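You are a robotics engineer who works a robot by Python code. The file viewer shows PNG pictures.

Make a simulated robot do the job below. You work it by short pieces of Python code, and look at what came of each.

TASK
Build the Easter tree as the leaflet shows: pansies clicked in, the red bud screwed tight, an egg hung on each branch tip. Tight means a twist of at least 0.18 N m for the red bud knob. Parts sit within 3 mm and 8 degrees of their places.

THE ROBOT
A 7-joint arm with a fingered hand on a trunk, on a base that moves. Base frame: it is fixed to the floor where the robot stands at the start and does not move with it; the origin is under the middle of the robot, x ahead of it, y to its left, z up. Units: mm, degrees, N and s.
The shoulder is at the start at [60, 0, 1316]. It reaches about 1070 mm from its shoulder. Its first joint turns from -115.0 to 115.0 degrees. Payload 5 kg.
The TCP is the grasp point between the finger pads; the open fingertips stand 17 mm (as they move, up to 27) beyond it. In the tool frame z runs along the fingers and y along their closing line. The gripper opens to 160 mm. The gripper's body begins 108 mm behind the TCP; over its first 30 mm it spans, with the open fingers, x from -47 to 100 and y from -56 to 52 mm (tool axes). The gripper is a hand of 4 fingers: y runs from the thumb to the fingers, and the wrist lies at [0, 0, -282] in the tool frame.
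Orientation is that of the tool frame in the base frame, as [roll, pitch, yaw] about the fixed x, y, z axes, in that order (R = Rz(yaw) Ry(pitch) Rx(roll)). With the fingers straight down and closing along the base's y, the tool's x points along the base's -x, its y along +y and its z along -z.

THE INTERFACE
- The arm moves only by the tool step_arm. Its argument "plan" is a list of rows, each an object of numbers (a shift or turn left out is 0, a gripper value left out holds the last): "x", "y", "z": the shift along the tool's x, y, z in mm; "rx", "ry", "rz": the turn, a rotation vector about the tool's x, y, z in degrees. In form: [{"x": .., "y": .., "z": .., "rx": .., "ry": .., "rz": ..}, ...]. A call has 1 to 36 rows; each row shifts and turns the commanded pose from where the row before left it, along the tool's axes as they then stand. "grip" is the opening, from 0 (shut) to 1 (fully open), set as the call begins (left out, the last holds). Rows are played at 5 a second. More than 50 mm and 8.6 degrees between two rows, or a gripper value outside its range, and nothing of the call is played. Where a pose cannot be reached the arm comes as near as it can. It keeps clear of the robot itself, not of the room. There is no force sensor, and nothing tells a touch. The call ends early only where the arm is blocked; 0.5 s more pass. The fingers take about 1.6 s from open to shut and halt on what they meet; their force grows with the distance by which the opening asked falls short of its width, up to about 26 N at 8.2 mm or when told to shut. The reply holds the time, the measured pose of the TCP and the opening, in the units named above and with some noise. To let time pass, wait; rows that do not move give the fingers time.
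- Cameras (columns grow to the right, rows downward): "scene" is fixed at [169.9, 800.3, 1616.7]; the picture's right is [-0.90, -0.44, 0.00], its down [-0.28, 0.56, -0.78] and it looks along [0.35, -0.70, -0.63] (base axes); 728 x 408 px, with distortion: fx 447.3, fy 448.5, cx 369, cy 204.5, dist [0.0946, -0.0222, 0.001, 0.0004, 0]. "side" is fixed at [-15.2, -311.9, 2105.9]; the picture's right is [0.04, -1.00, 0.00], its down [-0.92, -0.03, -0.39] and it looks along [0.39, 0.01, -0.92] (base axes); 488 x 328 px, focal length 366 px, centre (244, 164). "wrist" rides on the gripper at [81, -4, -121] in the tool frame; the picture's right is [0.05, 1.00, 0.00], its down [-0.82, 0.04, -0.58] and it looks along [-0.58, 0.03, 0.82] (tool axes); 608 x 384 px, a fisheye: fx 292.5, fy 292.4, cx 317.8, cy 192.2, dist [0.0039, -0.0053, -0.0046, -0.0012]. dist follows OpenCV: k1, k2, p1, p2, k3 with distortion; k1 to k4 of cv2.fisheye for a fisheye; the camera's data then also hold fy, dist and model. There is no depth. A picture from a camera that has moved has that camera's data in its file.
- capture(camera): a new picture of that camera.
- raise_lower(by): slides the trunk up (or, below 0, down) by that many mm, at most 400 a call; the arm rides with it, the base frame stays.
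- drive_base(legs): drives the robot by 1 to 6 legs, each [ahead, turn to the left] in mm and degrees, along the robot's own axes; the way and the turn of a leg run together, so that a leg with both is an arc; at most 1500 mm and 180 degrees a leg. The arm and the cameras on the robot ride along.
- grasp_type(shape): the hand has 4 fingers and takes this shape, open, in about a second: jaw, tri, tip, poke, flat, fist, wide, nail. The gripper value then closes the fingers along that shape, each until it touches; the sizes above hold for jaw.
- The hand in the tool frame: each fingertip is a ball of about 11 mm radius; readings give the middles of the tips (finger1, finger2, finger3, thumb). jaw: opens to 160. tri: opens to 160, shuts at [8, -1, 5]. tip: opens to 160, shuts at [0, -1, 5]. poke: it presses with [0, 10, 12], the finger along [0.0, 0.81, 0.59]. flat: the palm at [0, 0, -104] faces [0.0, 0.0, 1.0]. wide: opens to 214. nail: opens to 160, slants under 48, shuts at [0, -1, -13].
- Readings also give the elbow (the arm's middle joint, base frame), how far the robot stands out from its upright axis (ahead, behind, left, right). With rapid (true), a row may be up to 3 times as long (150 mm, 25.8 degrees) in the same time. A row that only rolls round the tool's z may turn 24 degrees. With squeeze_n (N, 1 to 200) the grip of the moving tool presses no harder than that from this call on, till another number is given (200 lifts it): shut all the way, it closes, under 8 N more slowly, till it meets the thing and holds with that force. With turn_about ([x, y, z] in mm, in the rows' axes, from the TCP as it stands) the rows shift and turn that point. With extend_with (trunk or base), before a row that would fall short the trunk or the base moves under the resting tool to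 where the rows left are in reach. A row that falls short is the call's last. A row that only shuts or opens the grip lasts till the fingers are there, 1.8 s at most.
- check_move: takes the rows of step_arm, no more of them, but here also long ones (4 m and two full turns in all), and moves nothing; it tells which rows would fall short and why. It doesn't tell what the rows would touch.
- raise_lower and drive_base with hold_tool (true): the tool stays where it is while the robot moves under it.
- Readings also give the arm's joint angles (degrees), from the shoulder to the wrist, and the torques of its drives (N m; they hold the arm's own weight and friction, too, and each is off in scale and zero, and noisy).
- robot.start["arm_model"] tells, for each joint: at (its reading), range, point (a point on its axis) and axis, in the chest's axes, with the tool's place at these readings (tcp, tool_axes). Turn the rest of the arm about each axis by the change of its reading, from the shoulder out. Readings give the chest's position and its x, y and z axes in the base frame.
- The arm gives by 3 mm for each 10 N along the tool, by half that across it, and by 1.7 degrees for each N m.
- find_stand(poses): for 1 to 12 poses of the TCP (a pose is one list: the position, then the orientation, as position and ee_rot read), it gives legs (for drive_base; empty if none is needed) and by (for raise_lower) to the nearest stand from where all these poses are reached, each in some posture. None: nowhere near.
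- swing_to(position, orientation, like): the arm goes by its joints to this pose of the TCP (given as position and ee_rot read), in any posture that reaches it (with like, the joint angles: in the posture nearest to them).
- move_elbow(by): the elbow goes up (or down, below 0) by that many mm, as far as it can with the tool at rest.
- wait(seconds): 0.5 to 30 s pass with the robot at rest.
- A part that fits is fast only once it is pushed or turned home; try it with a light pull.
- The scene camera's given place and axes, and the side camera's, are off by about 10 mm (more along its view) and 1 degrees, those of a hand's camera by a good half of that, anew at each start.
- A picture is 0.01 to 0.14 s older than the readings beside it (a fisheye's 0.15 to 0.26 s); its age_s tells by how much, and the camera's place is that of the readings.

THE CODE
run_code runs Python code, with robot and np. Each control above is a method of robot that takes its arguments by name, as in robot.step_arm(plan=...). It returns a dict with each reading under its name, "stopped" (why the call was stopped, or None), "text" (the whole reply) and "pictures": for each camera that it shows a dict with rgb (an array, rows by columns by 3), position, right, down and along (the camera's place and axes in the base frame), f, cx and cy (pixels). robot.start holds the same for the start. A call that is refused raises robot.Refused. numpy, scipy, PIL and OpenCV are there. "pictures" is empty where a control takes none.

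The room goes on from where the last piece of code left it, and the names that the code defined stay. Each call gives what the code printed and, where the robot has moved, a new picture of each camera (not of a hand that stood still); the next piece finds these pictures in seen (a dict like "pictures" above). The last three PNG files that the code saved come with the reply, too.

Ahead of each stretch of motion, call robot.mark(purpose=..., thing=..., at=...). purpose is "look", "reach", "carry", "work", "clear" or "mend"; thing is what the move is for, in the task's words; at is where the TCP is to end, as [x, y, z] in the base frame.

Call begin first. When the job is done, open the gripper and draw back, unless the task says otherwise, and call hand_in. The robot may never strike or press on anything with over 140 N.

Request:
begin()

```text
The code runs in /workdir/runs/start0.
time: 0.0
position: [43.5, -471.7, 1100.5]
ee_rot: [-180.0, 0.0, 180.0]
opening: 159.8
shape: jaw
fingertips: [[29.8, 90.0, 7.1], [0.1, 90.5, 7.0], [-29.6, 89.4, 6.3], [0.0, -92.4, 4.2]]
joint angles: [64.5, 26.4, -32.2, 116.8, 7.7, 49.3, 147.7]
joint torques: [1.4, -29.65, -1.66, -7.71, -0.04, 0.13, 0.07]
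elbow: [127.3, -191.8, 1646.4]
trunk travel left (down, up): [-925.0, 65.0]
robot x, y, heading: [-3.4, 1.4, 0.0]
stands out: [302.0, 302.0, 345.0, 579.0]
chest position: [-0.9, -0.4, 1316.4]
chest axes: [[1.0, 0.0, 0.0], [0.0, 1.0, 0.0001], [0.0, -0.0001, 1.0]]
at 0 s; pictures: scene, wrist, side
```

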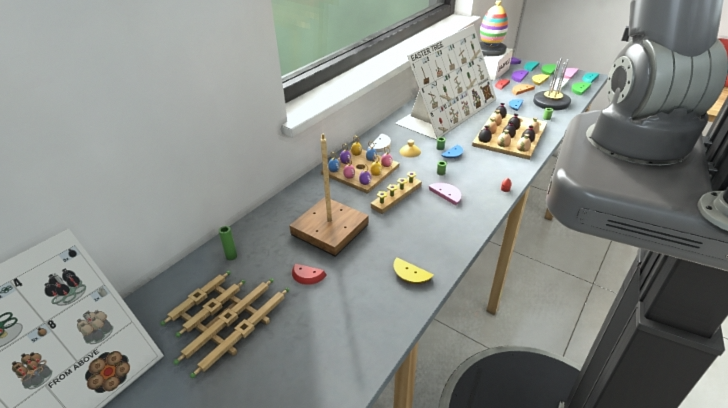

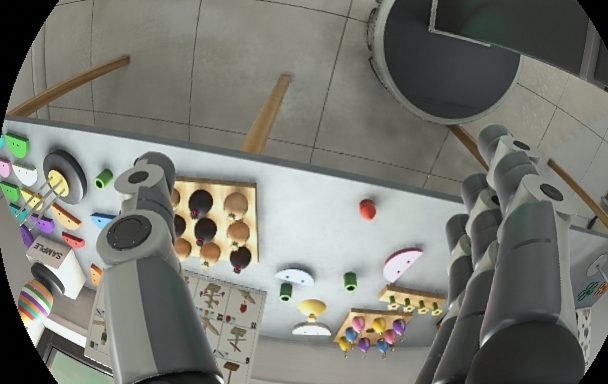

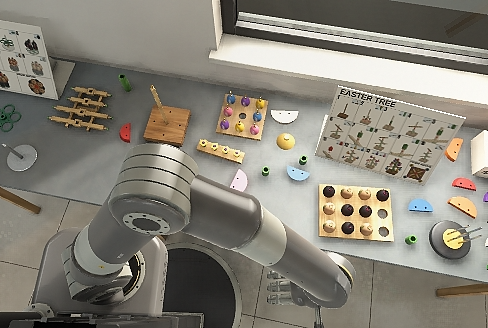

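```python
import numpy as np, cv2, json, os
from PIL import Image
print(robot.start.keys())
for k,v in robot.start.items():
    if k!='pictures': print(k, v)
for c,p in robot.start['pictures'].items():
    print(c,{k:(v if k!='rgb' else v.shape) for k,v in p.items()})
def crop(img,box,s,name):
    im=Image.fromarray(img).crop(box)
    im=im.resize((int(im.width*s),int(im.height*s)),Image.BICUBIC)
    im.save(name)
P=robot.start['pictures']
crop(P['side']['rgb'],(305,75,475,195),7,'a.png')
crop(P['scene']['rgb'],(390,10,510,145),7,'b.png')
crop(P['scene']['rgb'],(140,110,540,400),3.5,'c.png')
print([m for m in dir(robot) if not m.startswith('_')])
print(os.listdir('.'))
```

```text
dict_keys(['stopped', 'text', 'time', 'position', 'ee_rot', 'opening', 'shape', 'fingertips', 'joint angles', 'joint torques', 'elbow', 'trunk travel left (down, up)', 'robot x, y, heading', 'stands out', 'chest position', 'chest axes', 'pictures', 'arm_model'])
stopped None
text time: 0.0
position: [43.5, -471.7, 1100.5]
ee_rot: [-180.0, 0.0, 180.0]
opening: 159.8
shape: jaw
fingertips: [[29.8, 90.0, 7.1], [0.1, 90.5, 7.0], [-29.6, 89.4, 6.3], [0.0, -92.4, 4.2]]
joint angles: [64.5, 26.4, -32.2, 116.8, 7.7, 49.3, 147.7]
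joint torques: [1.4, -29.65, -1.66, -7.71, -0.04, 0.13, 0.07]
elbow: [127.3, -191.8, 1646.4]
trunk travel left (down, up): [-925.0, 65.0]
robot x, y, heading: [-3.4, 1.4, 0.0]
stands out: [302.0, 302.0, 345.0, 579.0]
chest position: [-0.9, -0.4, 1316.4]
chest axes: [[1.0, 0.0, 0.0], [0.0, 1.0, 0.0001], [0.0, -0.0001, 1.0]]
time 0.0
position [43.5, -471.7, 1100.5]
ee_rot [-180.0, 0.0, 180.0]
opening 159.8
shape jaw
fingertips [[29.8, 90.0, 7.1], [0.1, 90.5, 7.0], [-29.6, 89.4, 6.3], [0.0, -92.4, 4.2]]
joint angles [64.5, 26.4, -32.2, 116.8, 7.7, 49.3, 147.7]
joint torques [1.4, -29.65, -1.66, -7.71, -0.04, 0.13, 0.07]
elbow [127.3, -191.8, 1646.4]
trunk travel left (down, up) [-925.0, 65.0]
robot x, y, heading [-3.4, 1.4, 0.0]
stands out [302.0, 302.0, 345.0, 579.0]
chest position [-0.9, -0.4, 1316.4]
chest axes [[1.0, 0.0, 0.0], [0.0, 1.0, 0.0001], [0.0, -0.0001, 1.0]]
arm_model {'at': [64.46, 26.38, -32.19, 116.78, 7.67, 49.27, 147.69], 'range': [[-112.0, 112.0], [-18.0, 155.0], [-147.0, 147.0], [2.0, 147.0], [-164.0, 164.0], [-164.0, 164.0], [-172.0, 172.0]], 'point': [[60.0, 0.1, -99.9], [60.0, 0.1, 0.1], [82.2, -46.4, 104.0], [128.0, -191.1, 331.8], [103.9, -301.4, 263.7], [44.2, -471.2, 66.1], [44.2, -471.2, -3.9]], 'axis': [[0.0, -0.0001, -1.0], [0.9023, 0.4312, 0.0], [0.1916, -0.4008, 0.8959], [0.9694, -0.0657, -0.2367], [-0.2235, -0.6351, -0.7393], [0.7318, -0.463, -0.5], [0.0001, -0.0001, -1.0]], 'slides': [False, False, False, False, False, False, False], 'tcp': [44.2, -471.2, -215.6], 'tool_axes': [[-1.0, 0.0001, -0.0001], [0.0001, 1.0, -0.0001], [0.0001, -0.0001, -1.0]]}
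scene {'position': array([ 169.9,  800.3, 1616.7]), 'right': array([-0.8964, -0.4433,  0.    ]), 'down': array([-0.2778,  0.5618, -0.7793]), 'along': array([ 0.3454, -0.6985, -0.6267]), 'f': 447.3, 'cx': 369.0, 'cy': 204.5, 'fy': 448.5, 'dist': array([ 0.0946, -0.0222,  0.001 ,  0.0004,  0.    ]), 'model': 'radial', 'age_s': 0.084, 'rgb': (408, 728, 3)}
wrist {'position': array([ -38.2, -477.7, 1222.4]), 'right': array([-0.0518,  0.9987, -0.0025]), 'down': array([0.8156, 0.0438, 0.5769]), 'along': array([ 0.5762,  0.0278, -0.8168]), 'f': 292.5, 'cx': 317.8, 'cy': 192.2, 'fy': 292.4, 'dist': array([ 0.0039, -0.0053, -0.0046, -0.0012]), 'model': 'fisheye', 'age_s': 0.232, 'rgb': (384, 608, 3)}
side {'position': array([ -15.2, -311.9, 2105.9]), 'right': array([ 0.0351, -0.9994,  0.    ]), 'down': array([-0.9197, -0.0323, -0.3912]), 'along': array([ 0.3909,  0.0137, -0.9203]), 'f': 366.5, 'cx': 244.0, 'cy': 164.0, 'age_s': 0.08, 'rgb': (328, 488, 3)}
['Refused', 'start']
['now.json', '.link', '.new', 'a.png', '.mark', 'c.png', '.shown', 'printed.txt', 'pics', 'b.png']
at 0 s; pictures: a.png, b.png, c.png
```

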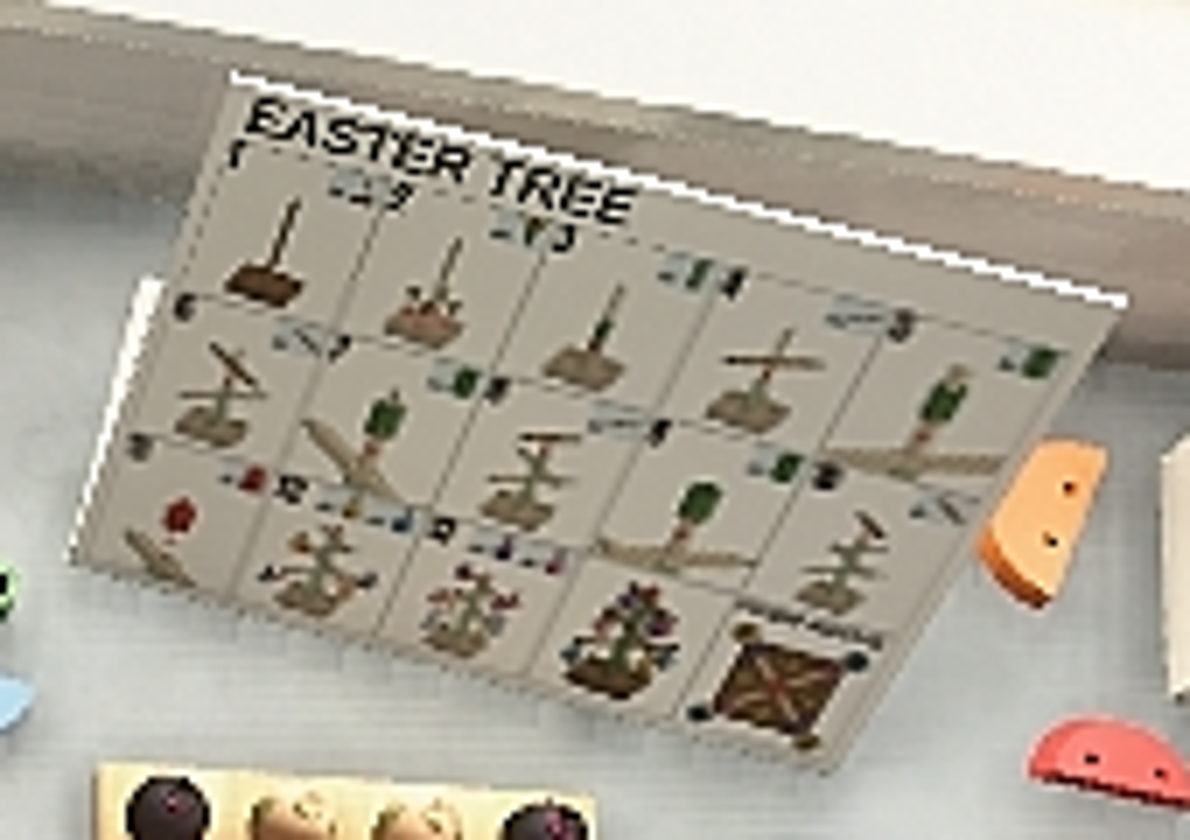

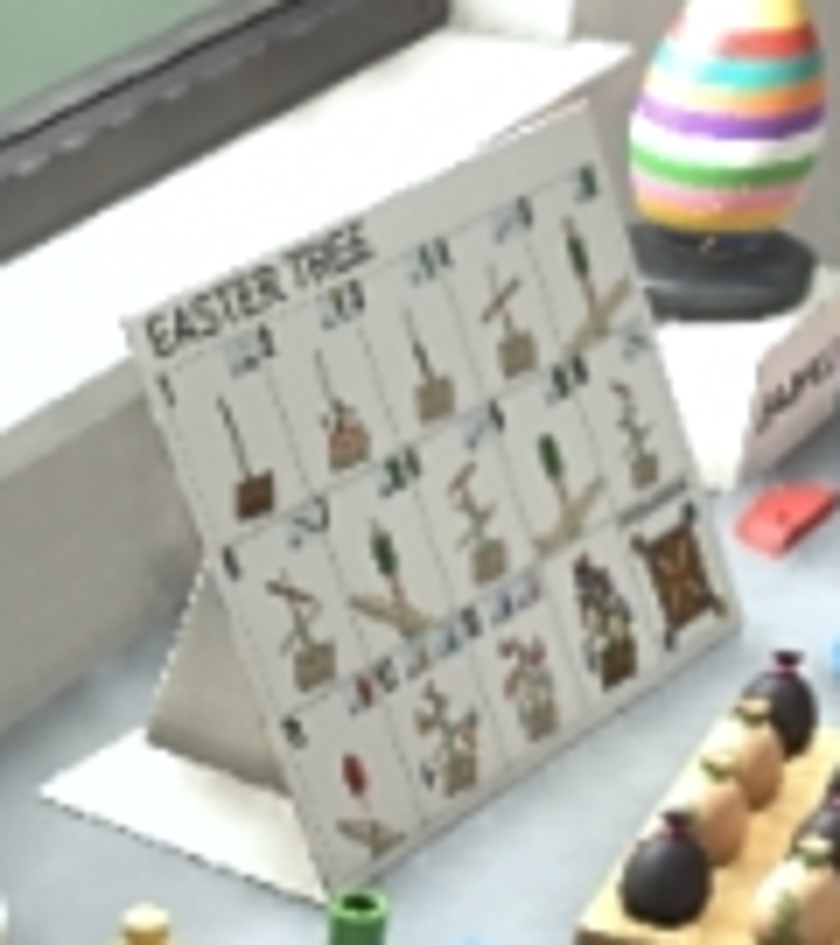

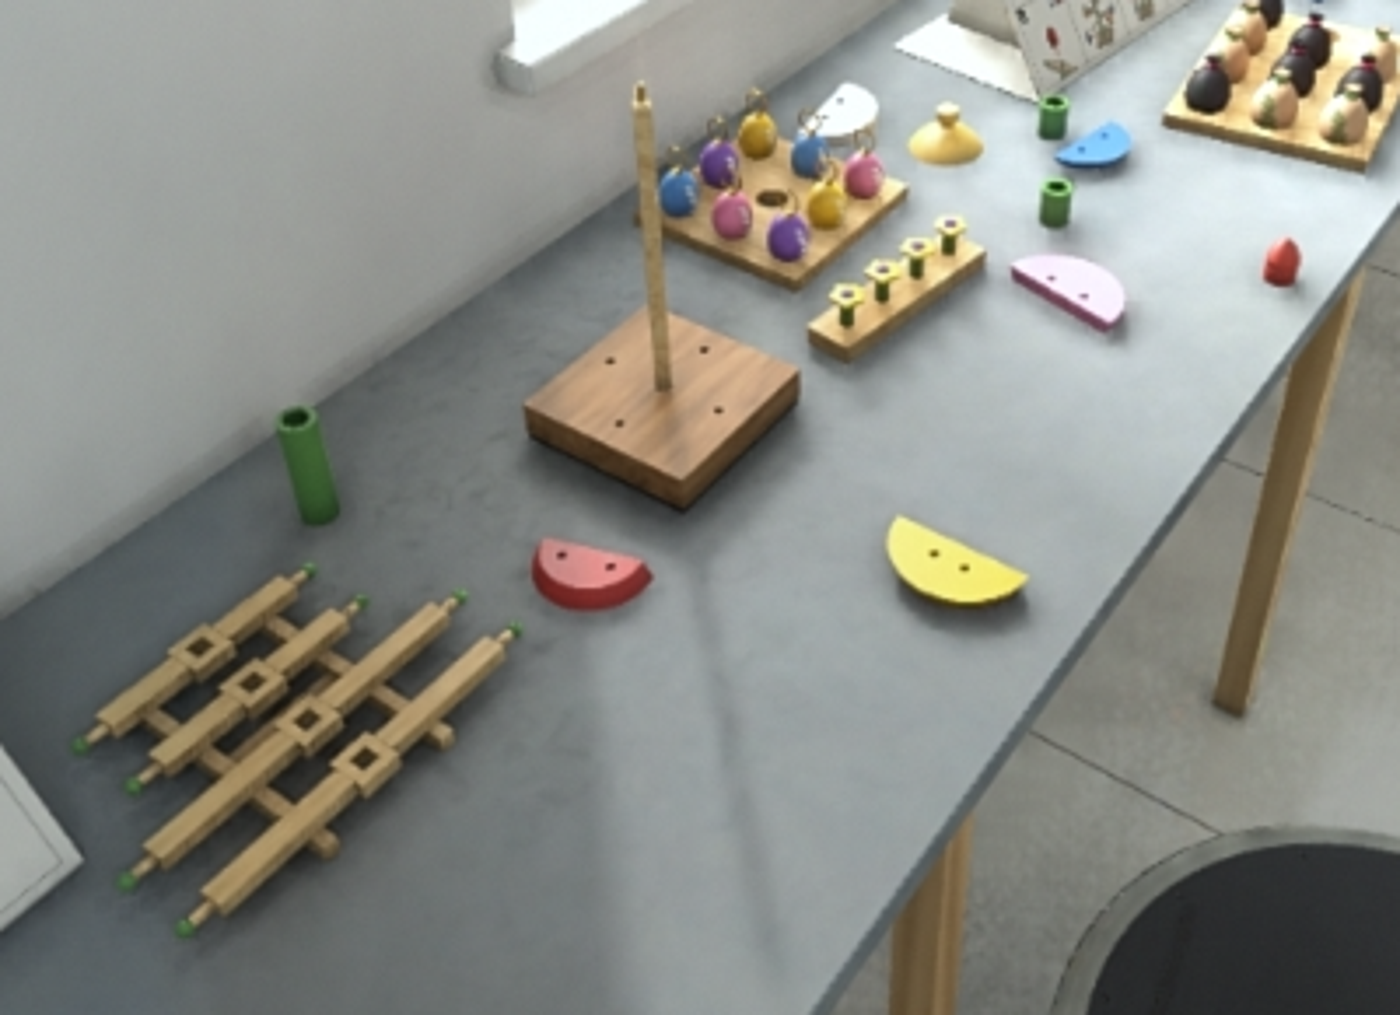

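```python
lib = r'''
import numpy as np, cv2, pickle
from PIL import Image, ImageDraw
from scipy.spatial.transform import Rotation as Rot
from scipy.optimize import least_squares
def camR(c): return np.array([c['right'],c['down'],c['along']],float)  # rows
def proj(c,P):
    P=np.atleast_2d(np.array(P,float))
    Q=(P-np.array(c['position']))@camR(c).T
    fx=c['f']; fy=c.get('fy',fx); m=c.get('model',None)
    if m=='fisheye':
        k=c['dist']; r=np.hypot(Q[:,0],Q[:,1]); th=np.arctan2(r,Q[:,2])
        td=th*(1+k[0]*th**2+k[1]*th**4+k[2]*th**6+k[3]*th**8)
        s=td/np.maximum(r,1e-9); x=Q[:,0]*s; y=Q[:,1]*s
    else:
        x=Q[:,0]/Q[:,2]; y=Q[:,1]/Q[:,2]
        if m=='radial':
            k1,k2,p1,p2,k3=c['dist']; r2=x*x+y*y; g=1+k1*r2+k2*r2*r2+k3*r2**3
            x,y=x*g+2*p1*x*y+p2*(r2+2*x*x), y*g+p1*(r2+2*y*y)+2*p2*x*y
    return np.stack([fx*x+c['cx'],fy*y+c['cy']],1)
def ray(c,uv):
    fx=c['f']; fy=c.get('fy',fx); m=c.get('model',None)
    x=(uv[0]-c['cx'])/fx; y=(uv[1]-c['cy'])/fy
    if m=='fisheye':
        k=c['dist']; td=np.hypot(x,y); th=td
        for _ in range(20): th=td/(1+k[0]*th**2+k[1]*th**4+k[2]*th**6+k[3]*th**8)
        d=np.array([x/max(td,1e-9)*np.sin(th),y/max(td,1e-9)*np.sin(th),np.cos(th)])
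    else:
        if m=='radial':
            k1,k2,p1,p2,k3=c['dist']; x0,y0=x,y
            for _ in range(30):
                r2=x*x+y*y; g=1+k1*r2+k2*r2*r2+k3*r2**3
                x,y=(x0-2*p1*x*y-p2*(r2+2*x*x))/g,(y0-p1*(r2+2*y*y)-2*p2*x*y)/g
        d=np.array([x,y,1.]); d/=np.linalg.norm(d)
    d=camR(c).T@d
    return d/np.linalg.norm(d)
def onz(c,uv,z):
    d=ray(c,uv); p=np.array(c['position'],float); return p+d*(z-p[2])/d[2]
def tri(obs):
    A=np.zeros((3,3)); b=np.zeros(3)
    for c,uv in obs:
        d=ray(c,uv); M=np.eye(3)-np.outer(d,d); A+=M; b+=M@np.array(c['position'])
    X=np.linalg.solve(A,b)
    return X,[np.round(proj(c,X)[0]-np.array(uv),1) for c,uv in obs]
def zoom(img,box,s,name=None,marks=None,grid=10,lines=None,gamma=1.0):
    """crop with pixel-centre ticks"""
    img=np.asarray(img)
    x0,y0,x1,y1=[int(v) for v in box]
    x0=max(x0,0);y0=max(y0,0);x1=min(x1,img.shape[1]);y1=min(y1,img.shape[0])
    sub=img[y0:y1,x0:x1].astype(np.float32)
    if gamma!=1.0: sub=255*(np.clip(sub,0,255)/255)**gamma
    big=cv2.resize(sub,(int((x1-x0)*s),int((y1-y0)*s)),interpolation=cv2.INTER_CUBIC)
    im=Image.fromarray(np.clip(big,0,255).astype(np.uint8)); d=ImageDraw.Draw(im)
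    f=lambda u,v:((u-x0+0.5)*s-0.5,(v-y0+0.5)*s-0.5)
    if grid:
        for u in range((x0//grid+1)*grid,x1,grid):
            X,_=f(u,0); d.line([(X,0),(X,8)],fill=(255,255,0)); d.text((X+2,8),str(u),fill=(255,255,0))
        for v in range((y0//grid+1)*grid,y1,grid):
            _,Y=f(0,v); d.line([(0,Y),(8,Y)],fill=(255,255,0)); d.text((10,Y-5),str(v),fill=(255,255,0))
    if marks is not None:
        for m in marks:
            X,Y=f(m[0],m[1]); d.line([(X-4,Y),(X+4,Y)],fill=(255,0,255)); d.line([(X,Y-4),(X,Y+4)],fill=(255,0,255))
    if lines is not None:
        for L in lines:
            d.line([f(*p) for p in L],fill=(0,255,255))
    if name: im.save(name)
    return im
'''
open('lib.py','w').write(lib); exec(lib)
def avg(cam,n=8):
    ims=[];
    for i in range(n):
        r=robot.capture(camera=cam); p=r['pictures'][cam]; ims.append(p['rgb'].astype(np.float32))
    p=dict(p); p['rgb']=np.mean(ims,0); p['std']=np.std(ims,0).mean(); p['t']=r['time']
    return p
S0=avg('scene',10); D0=avg('side',10); W0=avg('wrist',10)
print(S0['std'],D0['std'],W0['std'],S0['t'],W0['t'])
zoom(D0['rgb'],(30,60,320,200),5,'a.png',grid=20)
zoom(W0['rgb'],(250,180,470,384),6,'b.png',grid=20)
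zoom(S0['rgb'],(300,110,480,260),8,'c.png')
```

```text
Traceback (most recent call last):
  File "code2", line 77, in <module>
    S0=avg('scene',10); D0=avg('side',10); W0=avg('wrist',10)
  File "code2", line 75, in avg
    p=dict(p); p['rgb']=np.mean(ims,0); p['std']=np.std(ims,0).mean(); p['t']=r['time']
                                                                              ~^^^^^^^^
KeyError: 'time'
at 0 s; pictures: none, as the robot has not moved
```

```python
def avg(cam,n=8):
    ims=[];
    for i in range(n):
        r=robot.capture(camera=cam); p=r['pictures'][cam]; ims.append(p['rgb'].astype(np.float32))
    p=dict(p); p['rgb']=np.mean(ims,0); p['std']=np.std(ims,0).mean()
    global lastcap; lastcap=r
    return p
S0=avg('scene',10); D0=avg('side',10); W0=avg('wrist',10)
print(S0['std'],D0['std'],W0['std'],lastcap['text'],lastcap.keys())
zoom(D0['rgb'],(30,60,320,200),5,'a.png',grid=20)
zoom(W0['rgb'],(250,180,470,384),6,'b.png',grid=20)
zoom(S0['rgb'],(300,110,480,260),8,'c.png')
```

```text
0.7016073 0.70026535 3.7356975 taken dict_keys(['stopped', 'text', 'taken', 'pictures'])
at 0 s; pictures: a.png, b.png, c.png
```

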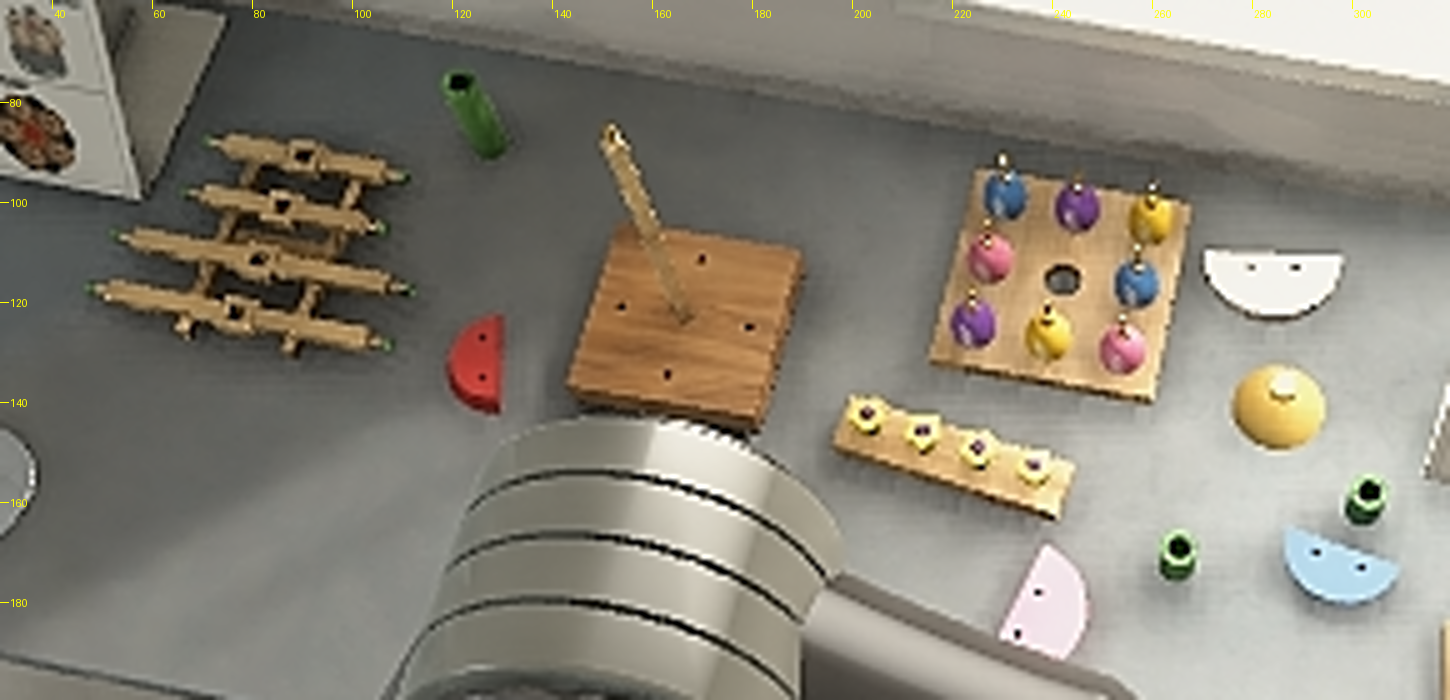

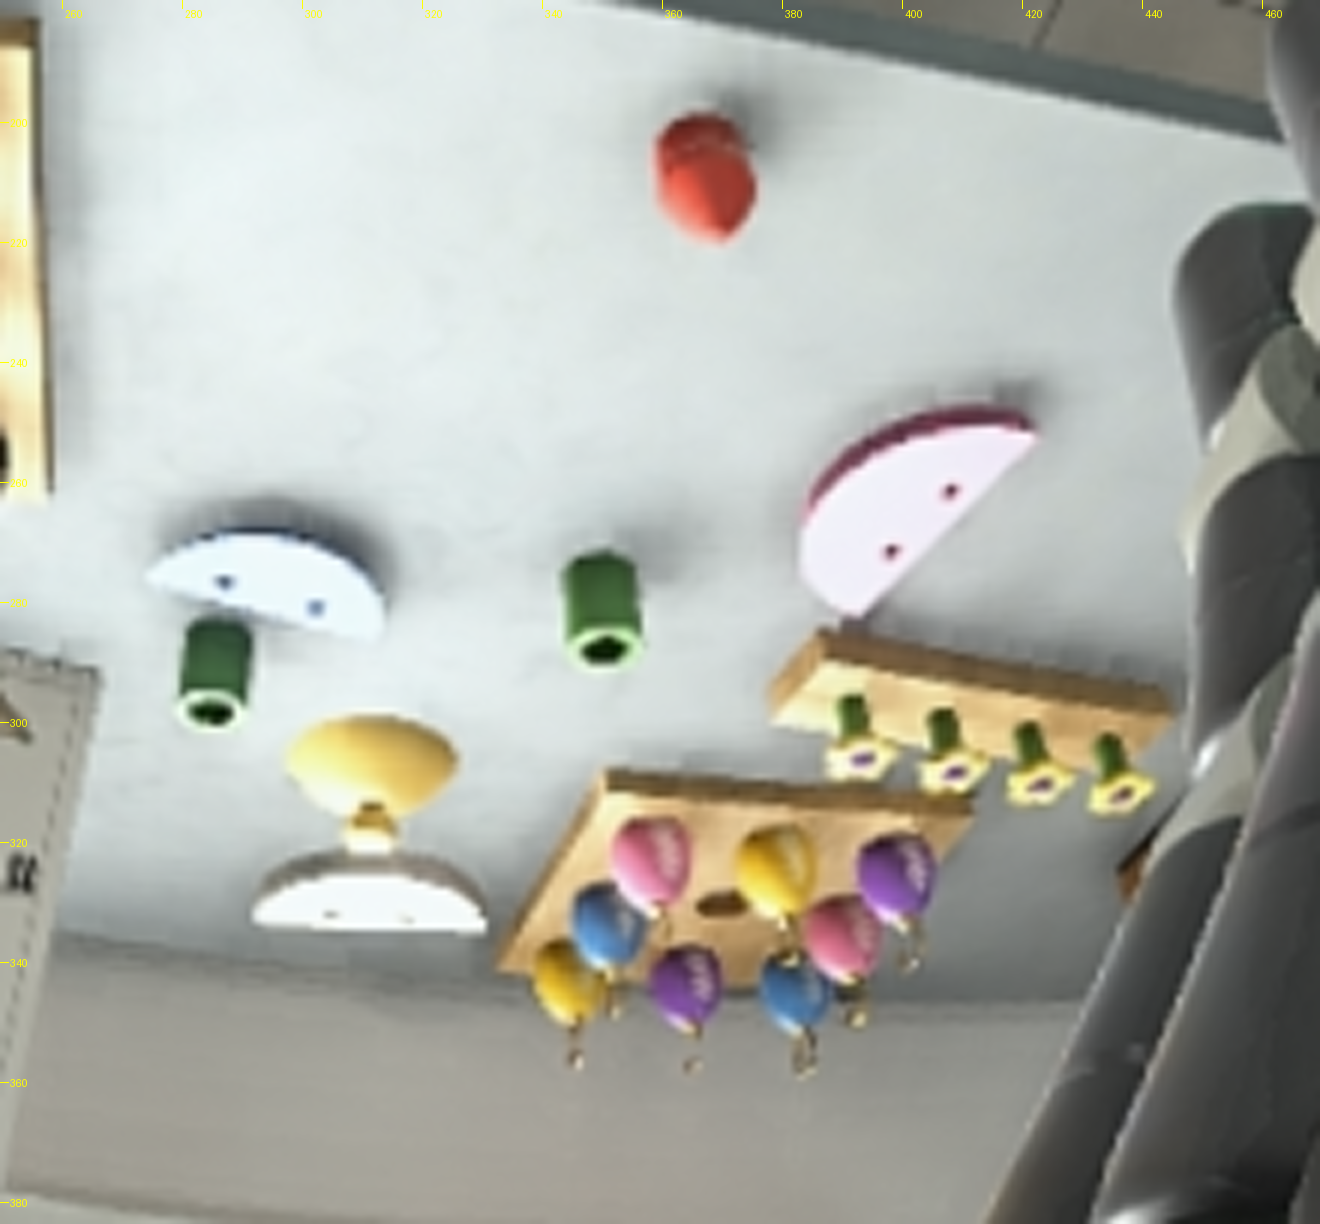

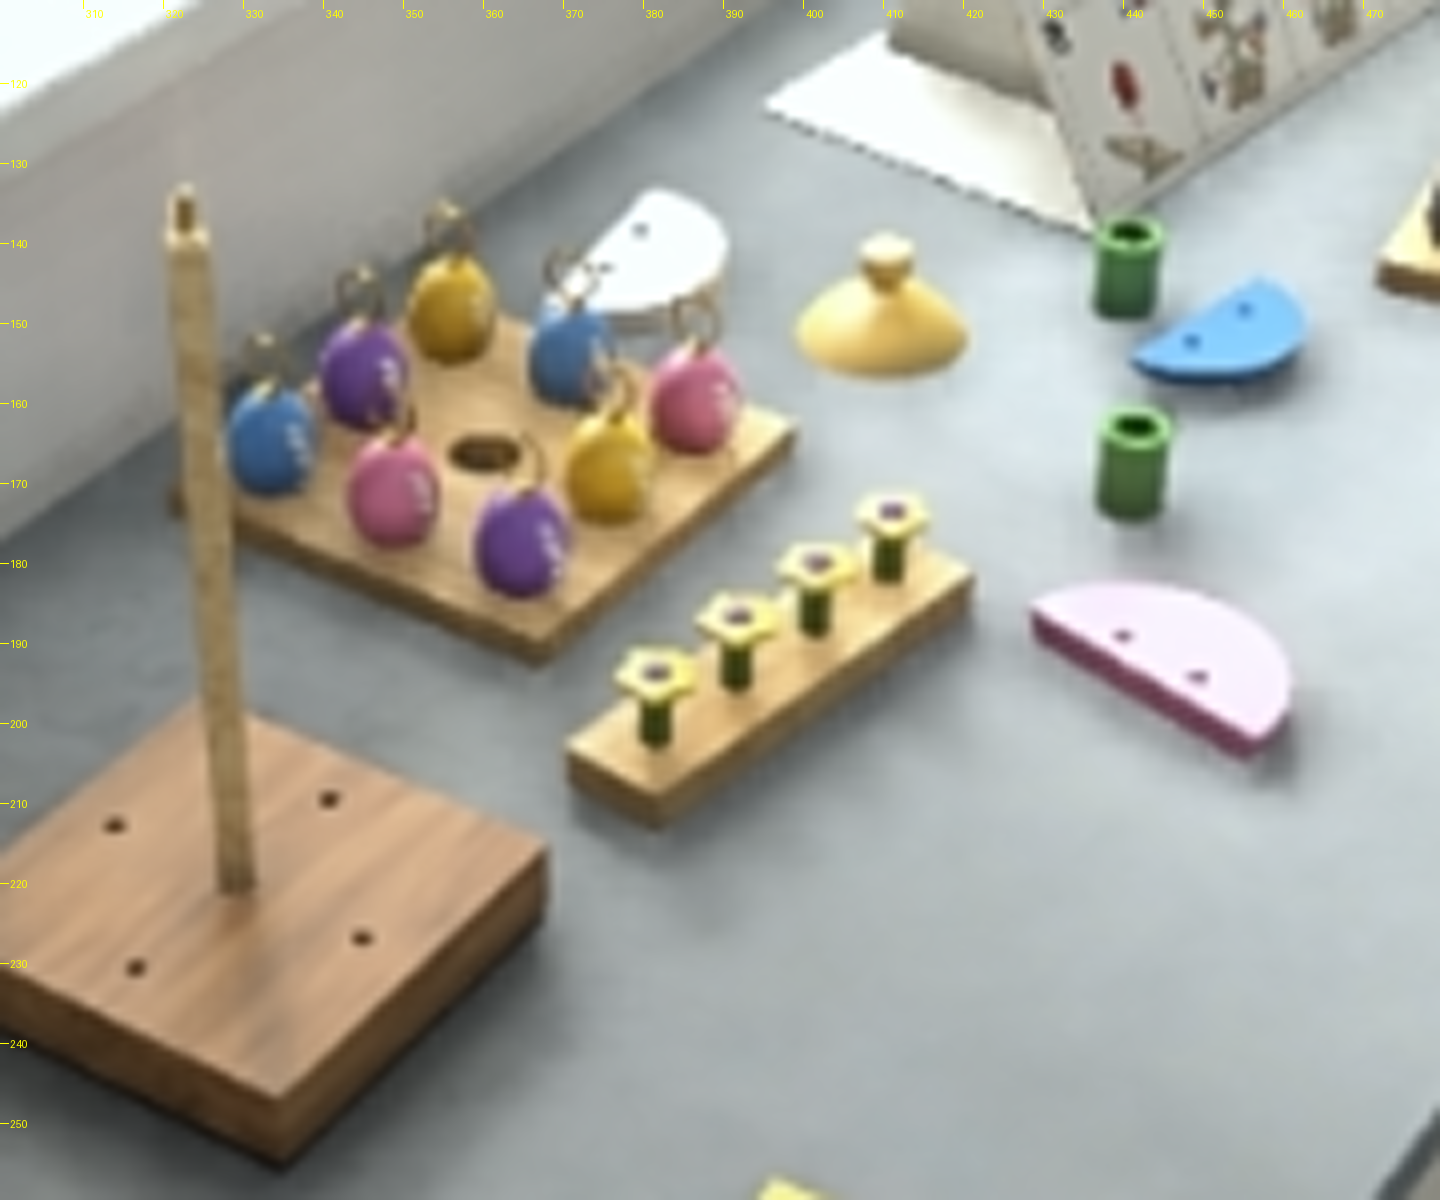

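```python
zs=lambda X,Y:(300+(X+.5)/8-.5,110+(Y+.5)/8-.5)
zd=lambda X,Y:(30+(X+.5)/5-.5,60+(Y+.5)/5-.5)
zw=lambda X,Y:(250+(X+.5)/6-.5,180+(Y+.5)/6-.5)
F={
'hN':[(S0,zs(115,825)),(D0,zd(702,259))],
'hE':[(S0,zs(329,799)),(D0,zd(749,327))],
'hS':[(S0,zs(361,938)),(D0,zd(667,374))],
'hW':[(S0,zs(136,968)),(D0,zd(621,306))],
'top':[(S0,zs(184,192)),(D0,zd(610,130))],
'p1':[(S0,zs(656,673)),(D0,zd(867,413)),(W0,zw(1122,795))],
'p2':[(S0,zs(738,617)),(D0,zd(922,430)),(W0,zw(1040,785))],
'p3':[(S0,zs(817,564)),(D0,zd(978,447)),(W0,zw(954,772))],
'p4':[(S0,zs(892,512)),(D0,zd(1034,465)),(W0,zw(863,760))],
's1':[(S0,zs(1135,426)),(D0,zd(1179,548)),(W0,zw(603,648))],
's2':[(S0,zs(1130,233)),(D0,zd(1369,491)),(W0,zw(213,711))],
'tray':[(S0,zs(485,454)),(D0,zd(1062,279)),(W0,zw(724,904))],
'pk1':[(S0,zs(1122,636)),(D0,zd(1038,592)),(W0,zw(891,551))],
'pk2':[(S0,zs(1198,677)),(D0,zd(1017,634)),(W0,zw(951,491))],
'bl1':[(S0,zs(1191,342)),(D0,zd(1316,552)),(W0,zw(316,607))],
'bl2':[(S0,zs(1244,310)),(D0,zd(1361,567)),(W0,zw(225,582))],
}
for k,o in F.items():
    X,e=tri(o); print(k,np.round(X,1),e)
zoom(S0['rgb'],(150,215,340,390),7,'a.png')
zoom(D0['rgb'],(305,75,488,260),7,'b.png')
zoom(W0['rgb'],(70,130,300,384),5,'c.png',grid=20)
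```

```text
hN [738.5  12.5 824.4] [array([-2.8, -2.1]), array([0.2, 2.4])]
hE [677.9 -31.6 825.1] [array([-2.6, -1.9]), array([0.1, 2.3])]
hS [632.8  28.1 825.9] [array([-2.9, -2.1]), array([0.1, 2.5])]
hW [693.3  72.4 824.3] [array([-2.9, -2.1]), array([0.1, 2.4])]
top [ 683.    18.2 1087.8] [array([-1.7, -1.4]), array([0.2, 1.6])]
p1 [ 598.4 -131.4  841.7] [array([-2.5, -2.6]), array([-0.4,  2.1]), array([-0.2, -1. ])]
p2 [ 585.8 -175.2  841.1] [array([-2.5, -2.4]), array([-0.2,  2.1]), array([ 0. , -0.9])]
p3 [ 573.  -218.8  840.2] [array([-2.4, -2.2]), array([-0.2,  2.2]), array([ 0. , -0.7])]
p4 [ 560.1 -262.3  840.2] [array([-2.2, -2.1]), array([-0.2,  2. ]), array([ 0.1, -0.8])]
s1 [ 501.4 -375.8  826.4] [array([-2.2, -1.3]), array([0.4, 2.1]), array([ 0.7, -0.1])]
s2 [ 554.6 -522.3  824.2] [array([-2. , -1.5]), array([0.9, 2.1]), array([ 1.6, -0.5])]
tray [ 744.1 -278.8  805.4] [array([-2.3, -2.8]), array([0.4, 1.8]), array([ 1. , -1.6])]
pk1 [ 468.1 -268.5  806.2] [array([-2.6, -1.6]), array([-0.2,  2.6]), array([-0.1,  0.1])]
pk2 [ 433.3 -254.1  807.3] [array([-2.6, -1.4]), array([-0.2,  2.6]), array([-0.3,  0.5])]
bl1 [ 511.6 -483.4  802.2] [array([-2.1, -1.3]), array([0.8, 2.1]), array([ 1.3, -0.2])]
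bl2 [ 499.9 -518.1  801.6] [array([-2.1, -1.3]), array([0.9, 2.3]), array([1.5, 0. ])]
at 0 s; pictures: a.png, b.png, c.png
```

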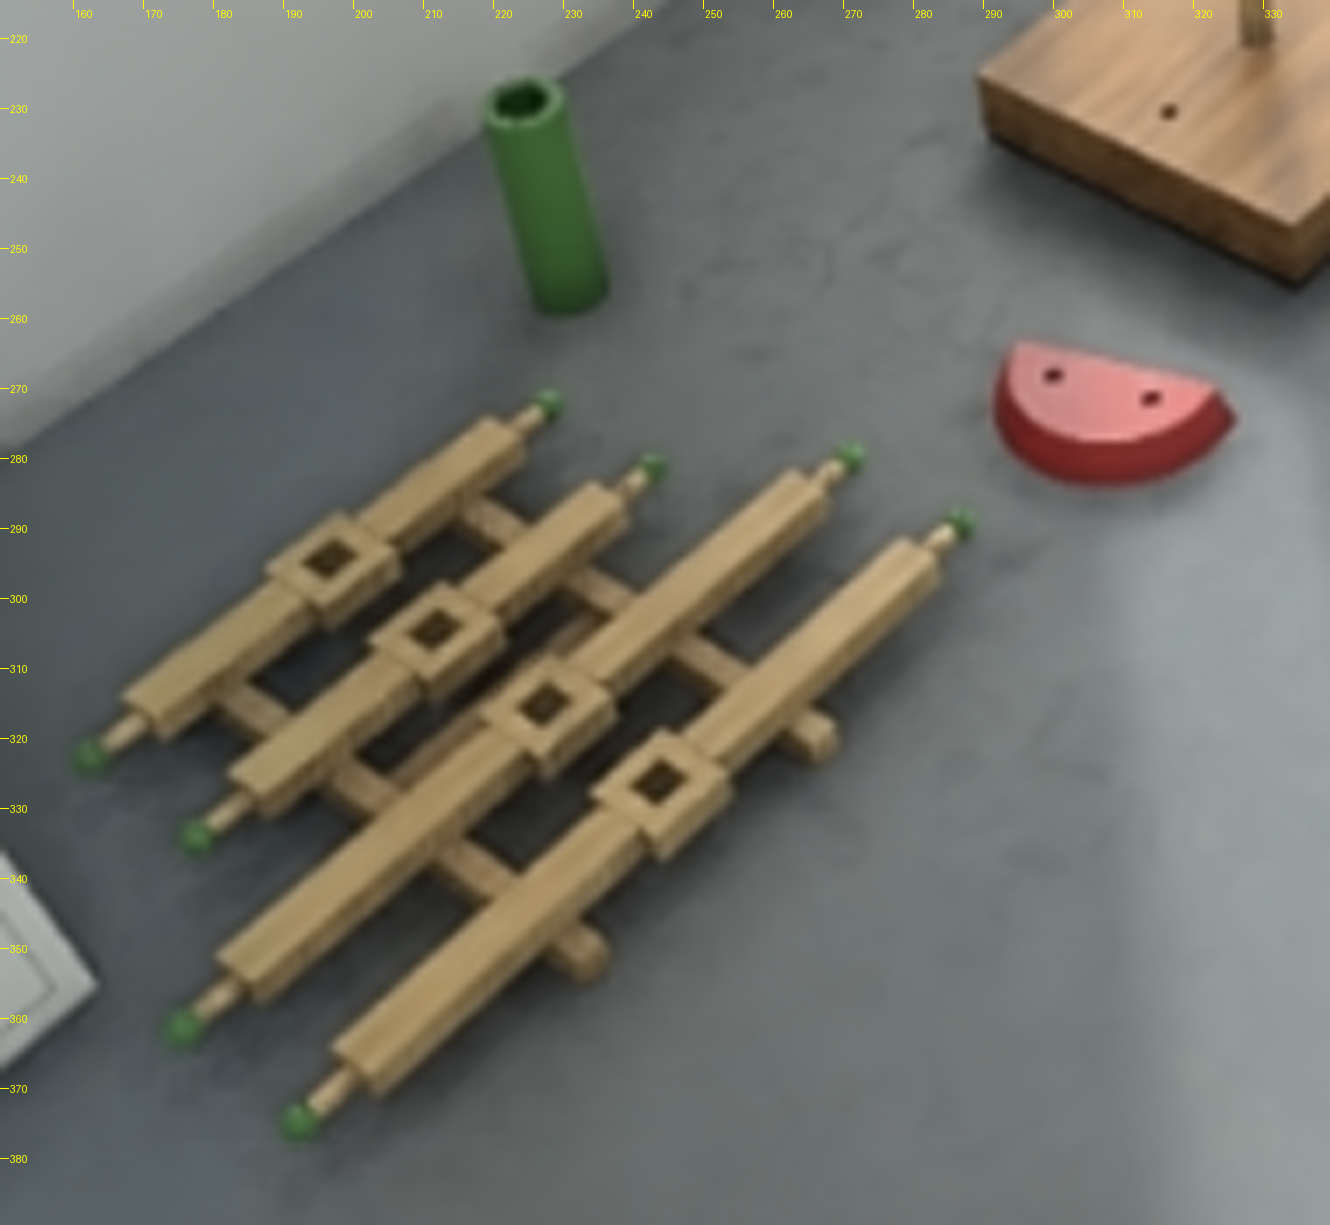

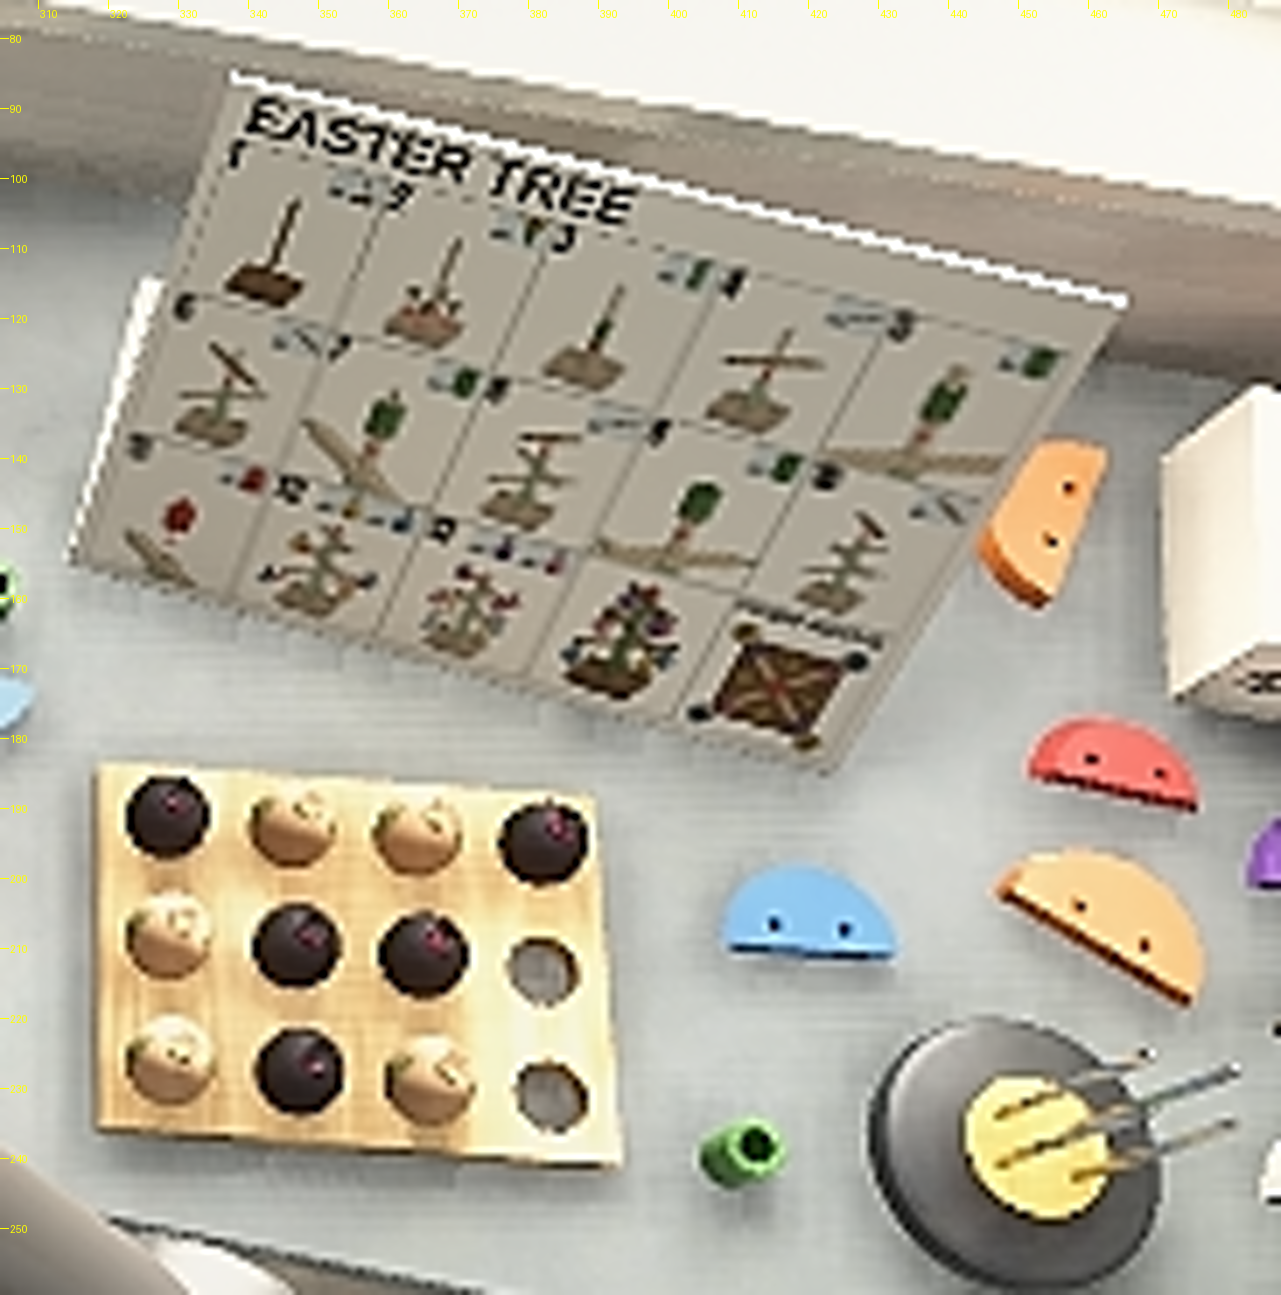

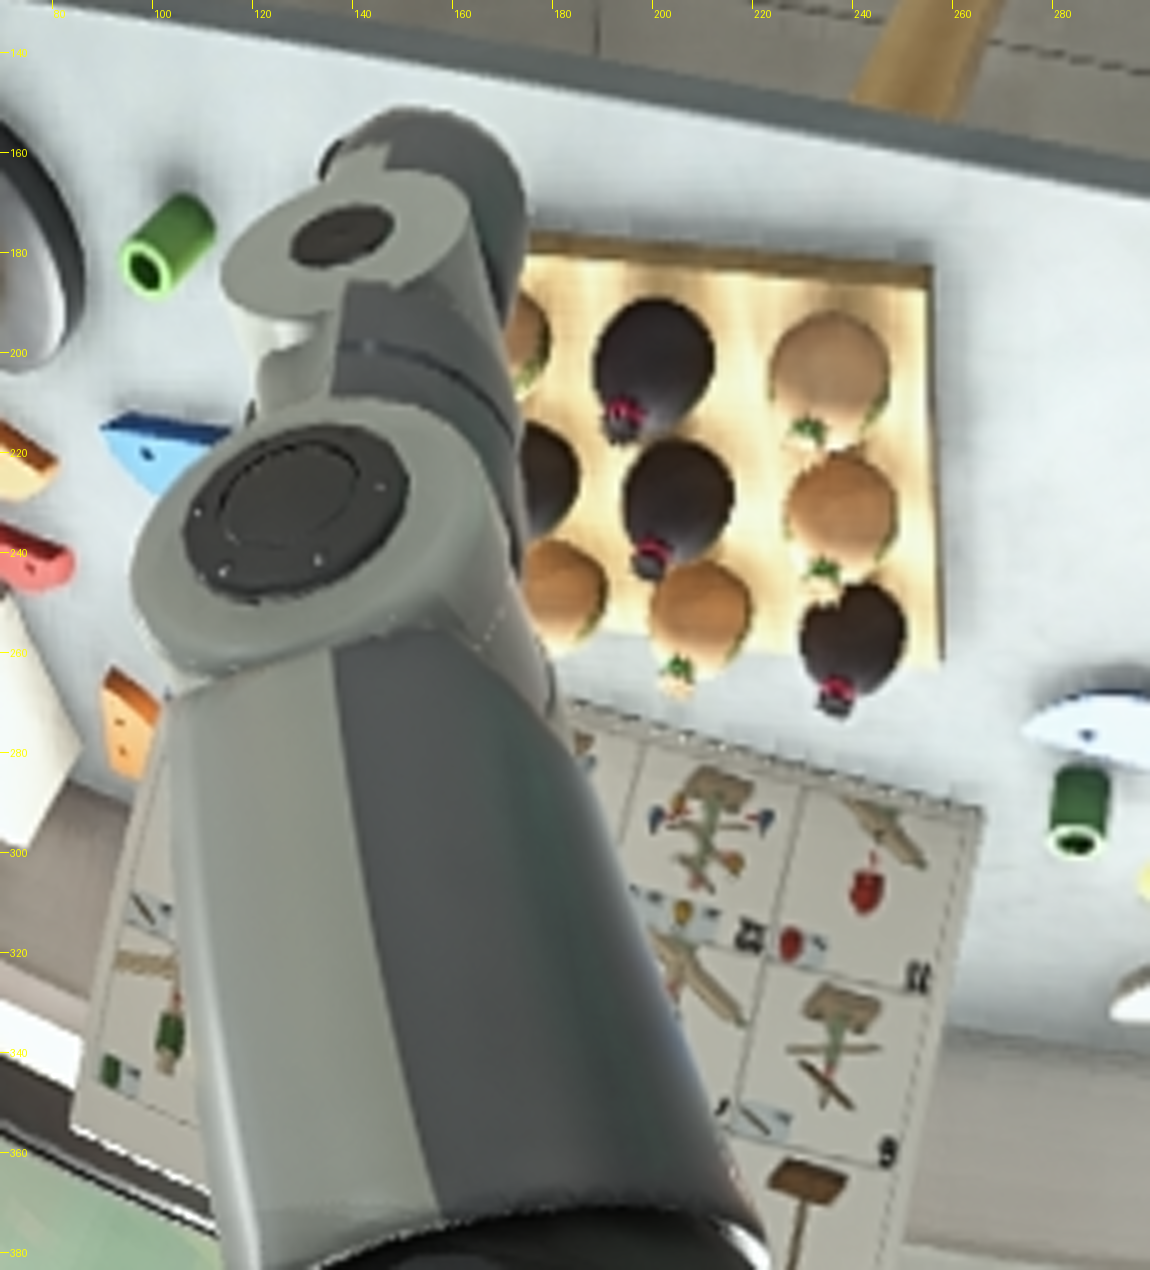

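```python
za=lambda X,Y:(150+(X+.5)/7-.5,215+(Y+.5)/7-.5)
zb=lambda X,Y:(305+(X+.5)/7-.5,75+(Y+.5)/7-.5)
zl=lambda X,Y:(390+(X+.5)/7-.5,10+(Y+.5)/7-.5)
zc=lambda X,Y:(70+(X+.5)/5-.5,130+(Y+.5)/5-.5)
F.update({
'LTL':[(S0,zl(125,320)),(D0,zb(233,76))],
'LTR':[(S0,zl(585,100)),(D0,zb(1127,300)),(W0,zc(72,1128))],
'LBL':[(S0,zl(330,895)),(D0,zb(72,560)),(W0,zc(985,808))],
'LBR':[(S0,zl(742,625)),(D0,zb(828,772))],
'A0':[(S0,za(660,782)),(D0,zd(236,312))],
'A1':[(S0,za(299,1122)),(D0,zd(92,289))],
'A2':[(S0,za(961,523)),(D0,zd(390,345))],
'B0':[(S0,za(545,706)),(D0,zd(259,259))],
'B1':[(S0,za(184,1028)),(D0,zd(116,236))],
'B2':[(S0,za(851,458)),(D0,zd(411,291))],
'C0':[(S0,za(433,630)),(D0,zd(282,206))],
'C1':[(S0,za(197,838)),(D0,zd(191,192))],
'C2':[(S0,za(652,468)),(D0,zd(383,228))],
'D0':[(S0,za(328,561)),(D0,zd(304,156))],
'D1':[(S0,za(90,757)),(D0,zd(209,142))],
'D2':[(S0,za(549,405)),(D0,zd(405,177))],
'sL':[(S0,za(522,101)),(D0,zd(459,81))],
's3':[(S0,(548.5,110)),(D0,zb(757,1145)),(W0,zc(146,269))],
'budtip':[(S0,(508,178)),(W0,zw(720,240))],
'sill':[(S0,(287,130)),(D0,(210,58))],
'bcS':[(S0,zs(281,1098)),(D0,zd(567,385))],
'bcE':[(S0,zs(547,848)),(D0,zd(760,417))],
'bcW':[(S0,za(977,77)),(D0,zd(616,226))],
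})
X0={}
for k,o in F.items():
    X,e=tri(o); X0[k]=X; print(k,np.round(X,1),e)
for uv in [(110,63),(200,79),(300,97),(30,191),(320,249),(370,259)]:
    print(uv,np.round(onz(D0,uv,790)))
for i in range(4):
    p=robot.capture(camera='wrist')['pictures']['wrist']; print(p['position'],p['along'],p['right'])
```

```text
hN [738.5  12.5 824.4] [array([-2.8, -2.1]), array([0.2, 2.4])]
hE [677.9 -31.6 825.1] [array([-2.6, -1.9]), array([0.1, 2.3])]
hS [632.8  28.1 825.9] [array([-2.9, -2.1]), array([0.1, 2.5])]
hW [693.3  72.4 824.3] [array([-2.9, -2.1]), array([0.1, 2.4])]
top [ 683.    18.2 1087.8] [array([-1.7, -1.4]), array([0.2, 1.6])]
p1 [ 598.4 -131.4  841.7] [array([-2.5, -2.6]), array([-0.4,  2.1]), array([-0.2, -1. ])]
p2 [ 585.8 -175.2  841.1] [array([-2.5, -2.4]), array([-0.2,  2.1]), array([ 0. , -0.9])]
p3 [ 573.  -218.8  840.2] [array([-2.4, -2.2]), array([-0.2,  2.2]), array([ 0. , -0.7])]
p4 [ 560.1 -262.3  840.2] [array([-2.2, -2.1]), array([-0.2,  2. ]), array([ 0.1, -0.8])]
s1 [ 501.4 -375.8  826.4] [array([-2.2, -1.3]), array([0.4, 2.1]), array([ 0.7, -0.1])]
s2 [ 554.6 -522.3  824.2] [array([-2. , -1.5]), array([0.9, 2.1]), array([ 1.6, -0.5])]
tray [ 744.1 -278.8  805.4] [array([-2.3, -2.8]), array([0.4, 1.8]), array([ 1. , -1.6])]
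pk1 [ 468.1 -268.5  806.2] [array([-2.6, -1.6]), array([-0.2,  2.6]), array([-0.1,  0.1])]
pk2 [ 433.3 -254.1  807.3] [array([-2.6, -1.4]), array([-0.2,  2.6]), array([-0.3,  0.5])]
bl1 [ 511.6 -483.4  802.2] [array([-2.1, -1.3]), array([0.8, 2.1]), array([ 1.3, -0.2])]
bl2 [ 499.9 -518.1  801.6] [array([-2.1, -1.3]), array([0.9, 2.3]), array([1.5, 0. ])]
LTL [ 726.7 -607.1 1055.1] [array([-1.5, -1.3]), array([0.1, 2. ])]
LTR [  616.6 -1027.8  1056.8] [array([ 0.7, -2.5]), array([3.2, 1.6]), array([ 5.4, -0.7])]
LBL [ 584.  -573.9  791. ] [array([-1.8, -0.6]), array([1.1, 2.2]), array([1.2, 0.9])]
LBR [ 473.5 -974.7  790.4] [array([-1.5, -0.9]), array([-0. ,  1.9])]
A0 [684.4 386.1 808.3] [array([-4.1, -2.9]), array([0.2, 2.7])]
A1 [707.5 513.3 798.7] [array([-4.3, -2.9]), array([0.3, 2.5])]
A2 [661.9 259.  803.9] [array([-3.5, -2.5]), array([0.1, 2.5])]
B0 [735.3 378.4 806.9] [array([-3.9, -2.7]), array([0.3, 2.6])]
B1 [758.1 505.3 798.8] [array([-4.3, -2.8]), array([0.4, 2.5])]
B2 [712.6 251.  803. ] [array([-3.4, -2.4]), array([0.2, 2.5])]
C0 [787.4 370.2 806.1] [array([-3.7, -2.6]), array([0.4, 2.5])]
C1 [805.4 455.  794.8] [array([-4.1, -2.7]), array([0.4, 2.5])]
C2 [770.7 284.1 803.4] [array([-3.5, -2.5]), array([0.3, 2.5])]
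D0 [838.2 362.3 804.7] [array([-3.6, -2.4]), array([0.4, 2.4])]
D1 [853.5 448.6 798.5] [array([-3.9, -2.5]), array([0.5, 2.4])]
D2 [822.3 275.4 801.5] [array([-3.4, -2.4]), array([0.3, 2.4])]
sL [867.3 214.2 875.7] [array([-3.2, -2.3]), array([0.4, 2.4])]
s3 [ 257.8 -904.4  817. ] [array([-0.5, -0.5]), array([2.9, 3.5]), array([4.9, 3.4])]
budtip [ 286.9 -370.1  834.8] [array([-0.4, -0.5]), array([ 0.4, -1.1])]
sill [ 913.  -147.6  954.3] [array([-0.9, -0.8]), array([0.1, 0.9])]
bcS [620.1 105.2 825.3] [array([-3.3, -2.3]), array([0.1, 2.6])]
bcE [600.9 -47.1 820. ] [array([-2.8, -2. ]), array([0. , 2.5])]
bcW [769.4  86.6 822.7] [array([-2.6, -1.9]), array([0.2, 2.1])]
(110, 63) [1008.  317.  790.]
(200, 79) [937. -88. 790.]
(300, 97) [ 860. -518.  790.]
(30, 191) [404. 513. 790.]
(320, 249) [ 225. -574.  790.]
(370, 259) [ 197. -748.  790.]
[ -38.2 -477.7 1222.4] [ 0.5762  0.0278 -0.8168] [-0.0518  0.9987 -0.0025]
[ -38.2 -477.7 1222.4] [ 0.5762  0.0278 -0.8168] [-0.0518  0.9987 -0.0025]
[ -38.2 -477.7 1222.4] [ 0.5762  0.0278 -0.8168] [-0.0518  0.9987 -0.0025]
[ -38.2 -477.7 1222.4] [ 0.5762  0.0278 -0.8168] [-0.0518  0.9987 -0.0025]
at 0 s; pictures: none, as the robot has not moved
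```

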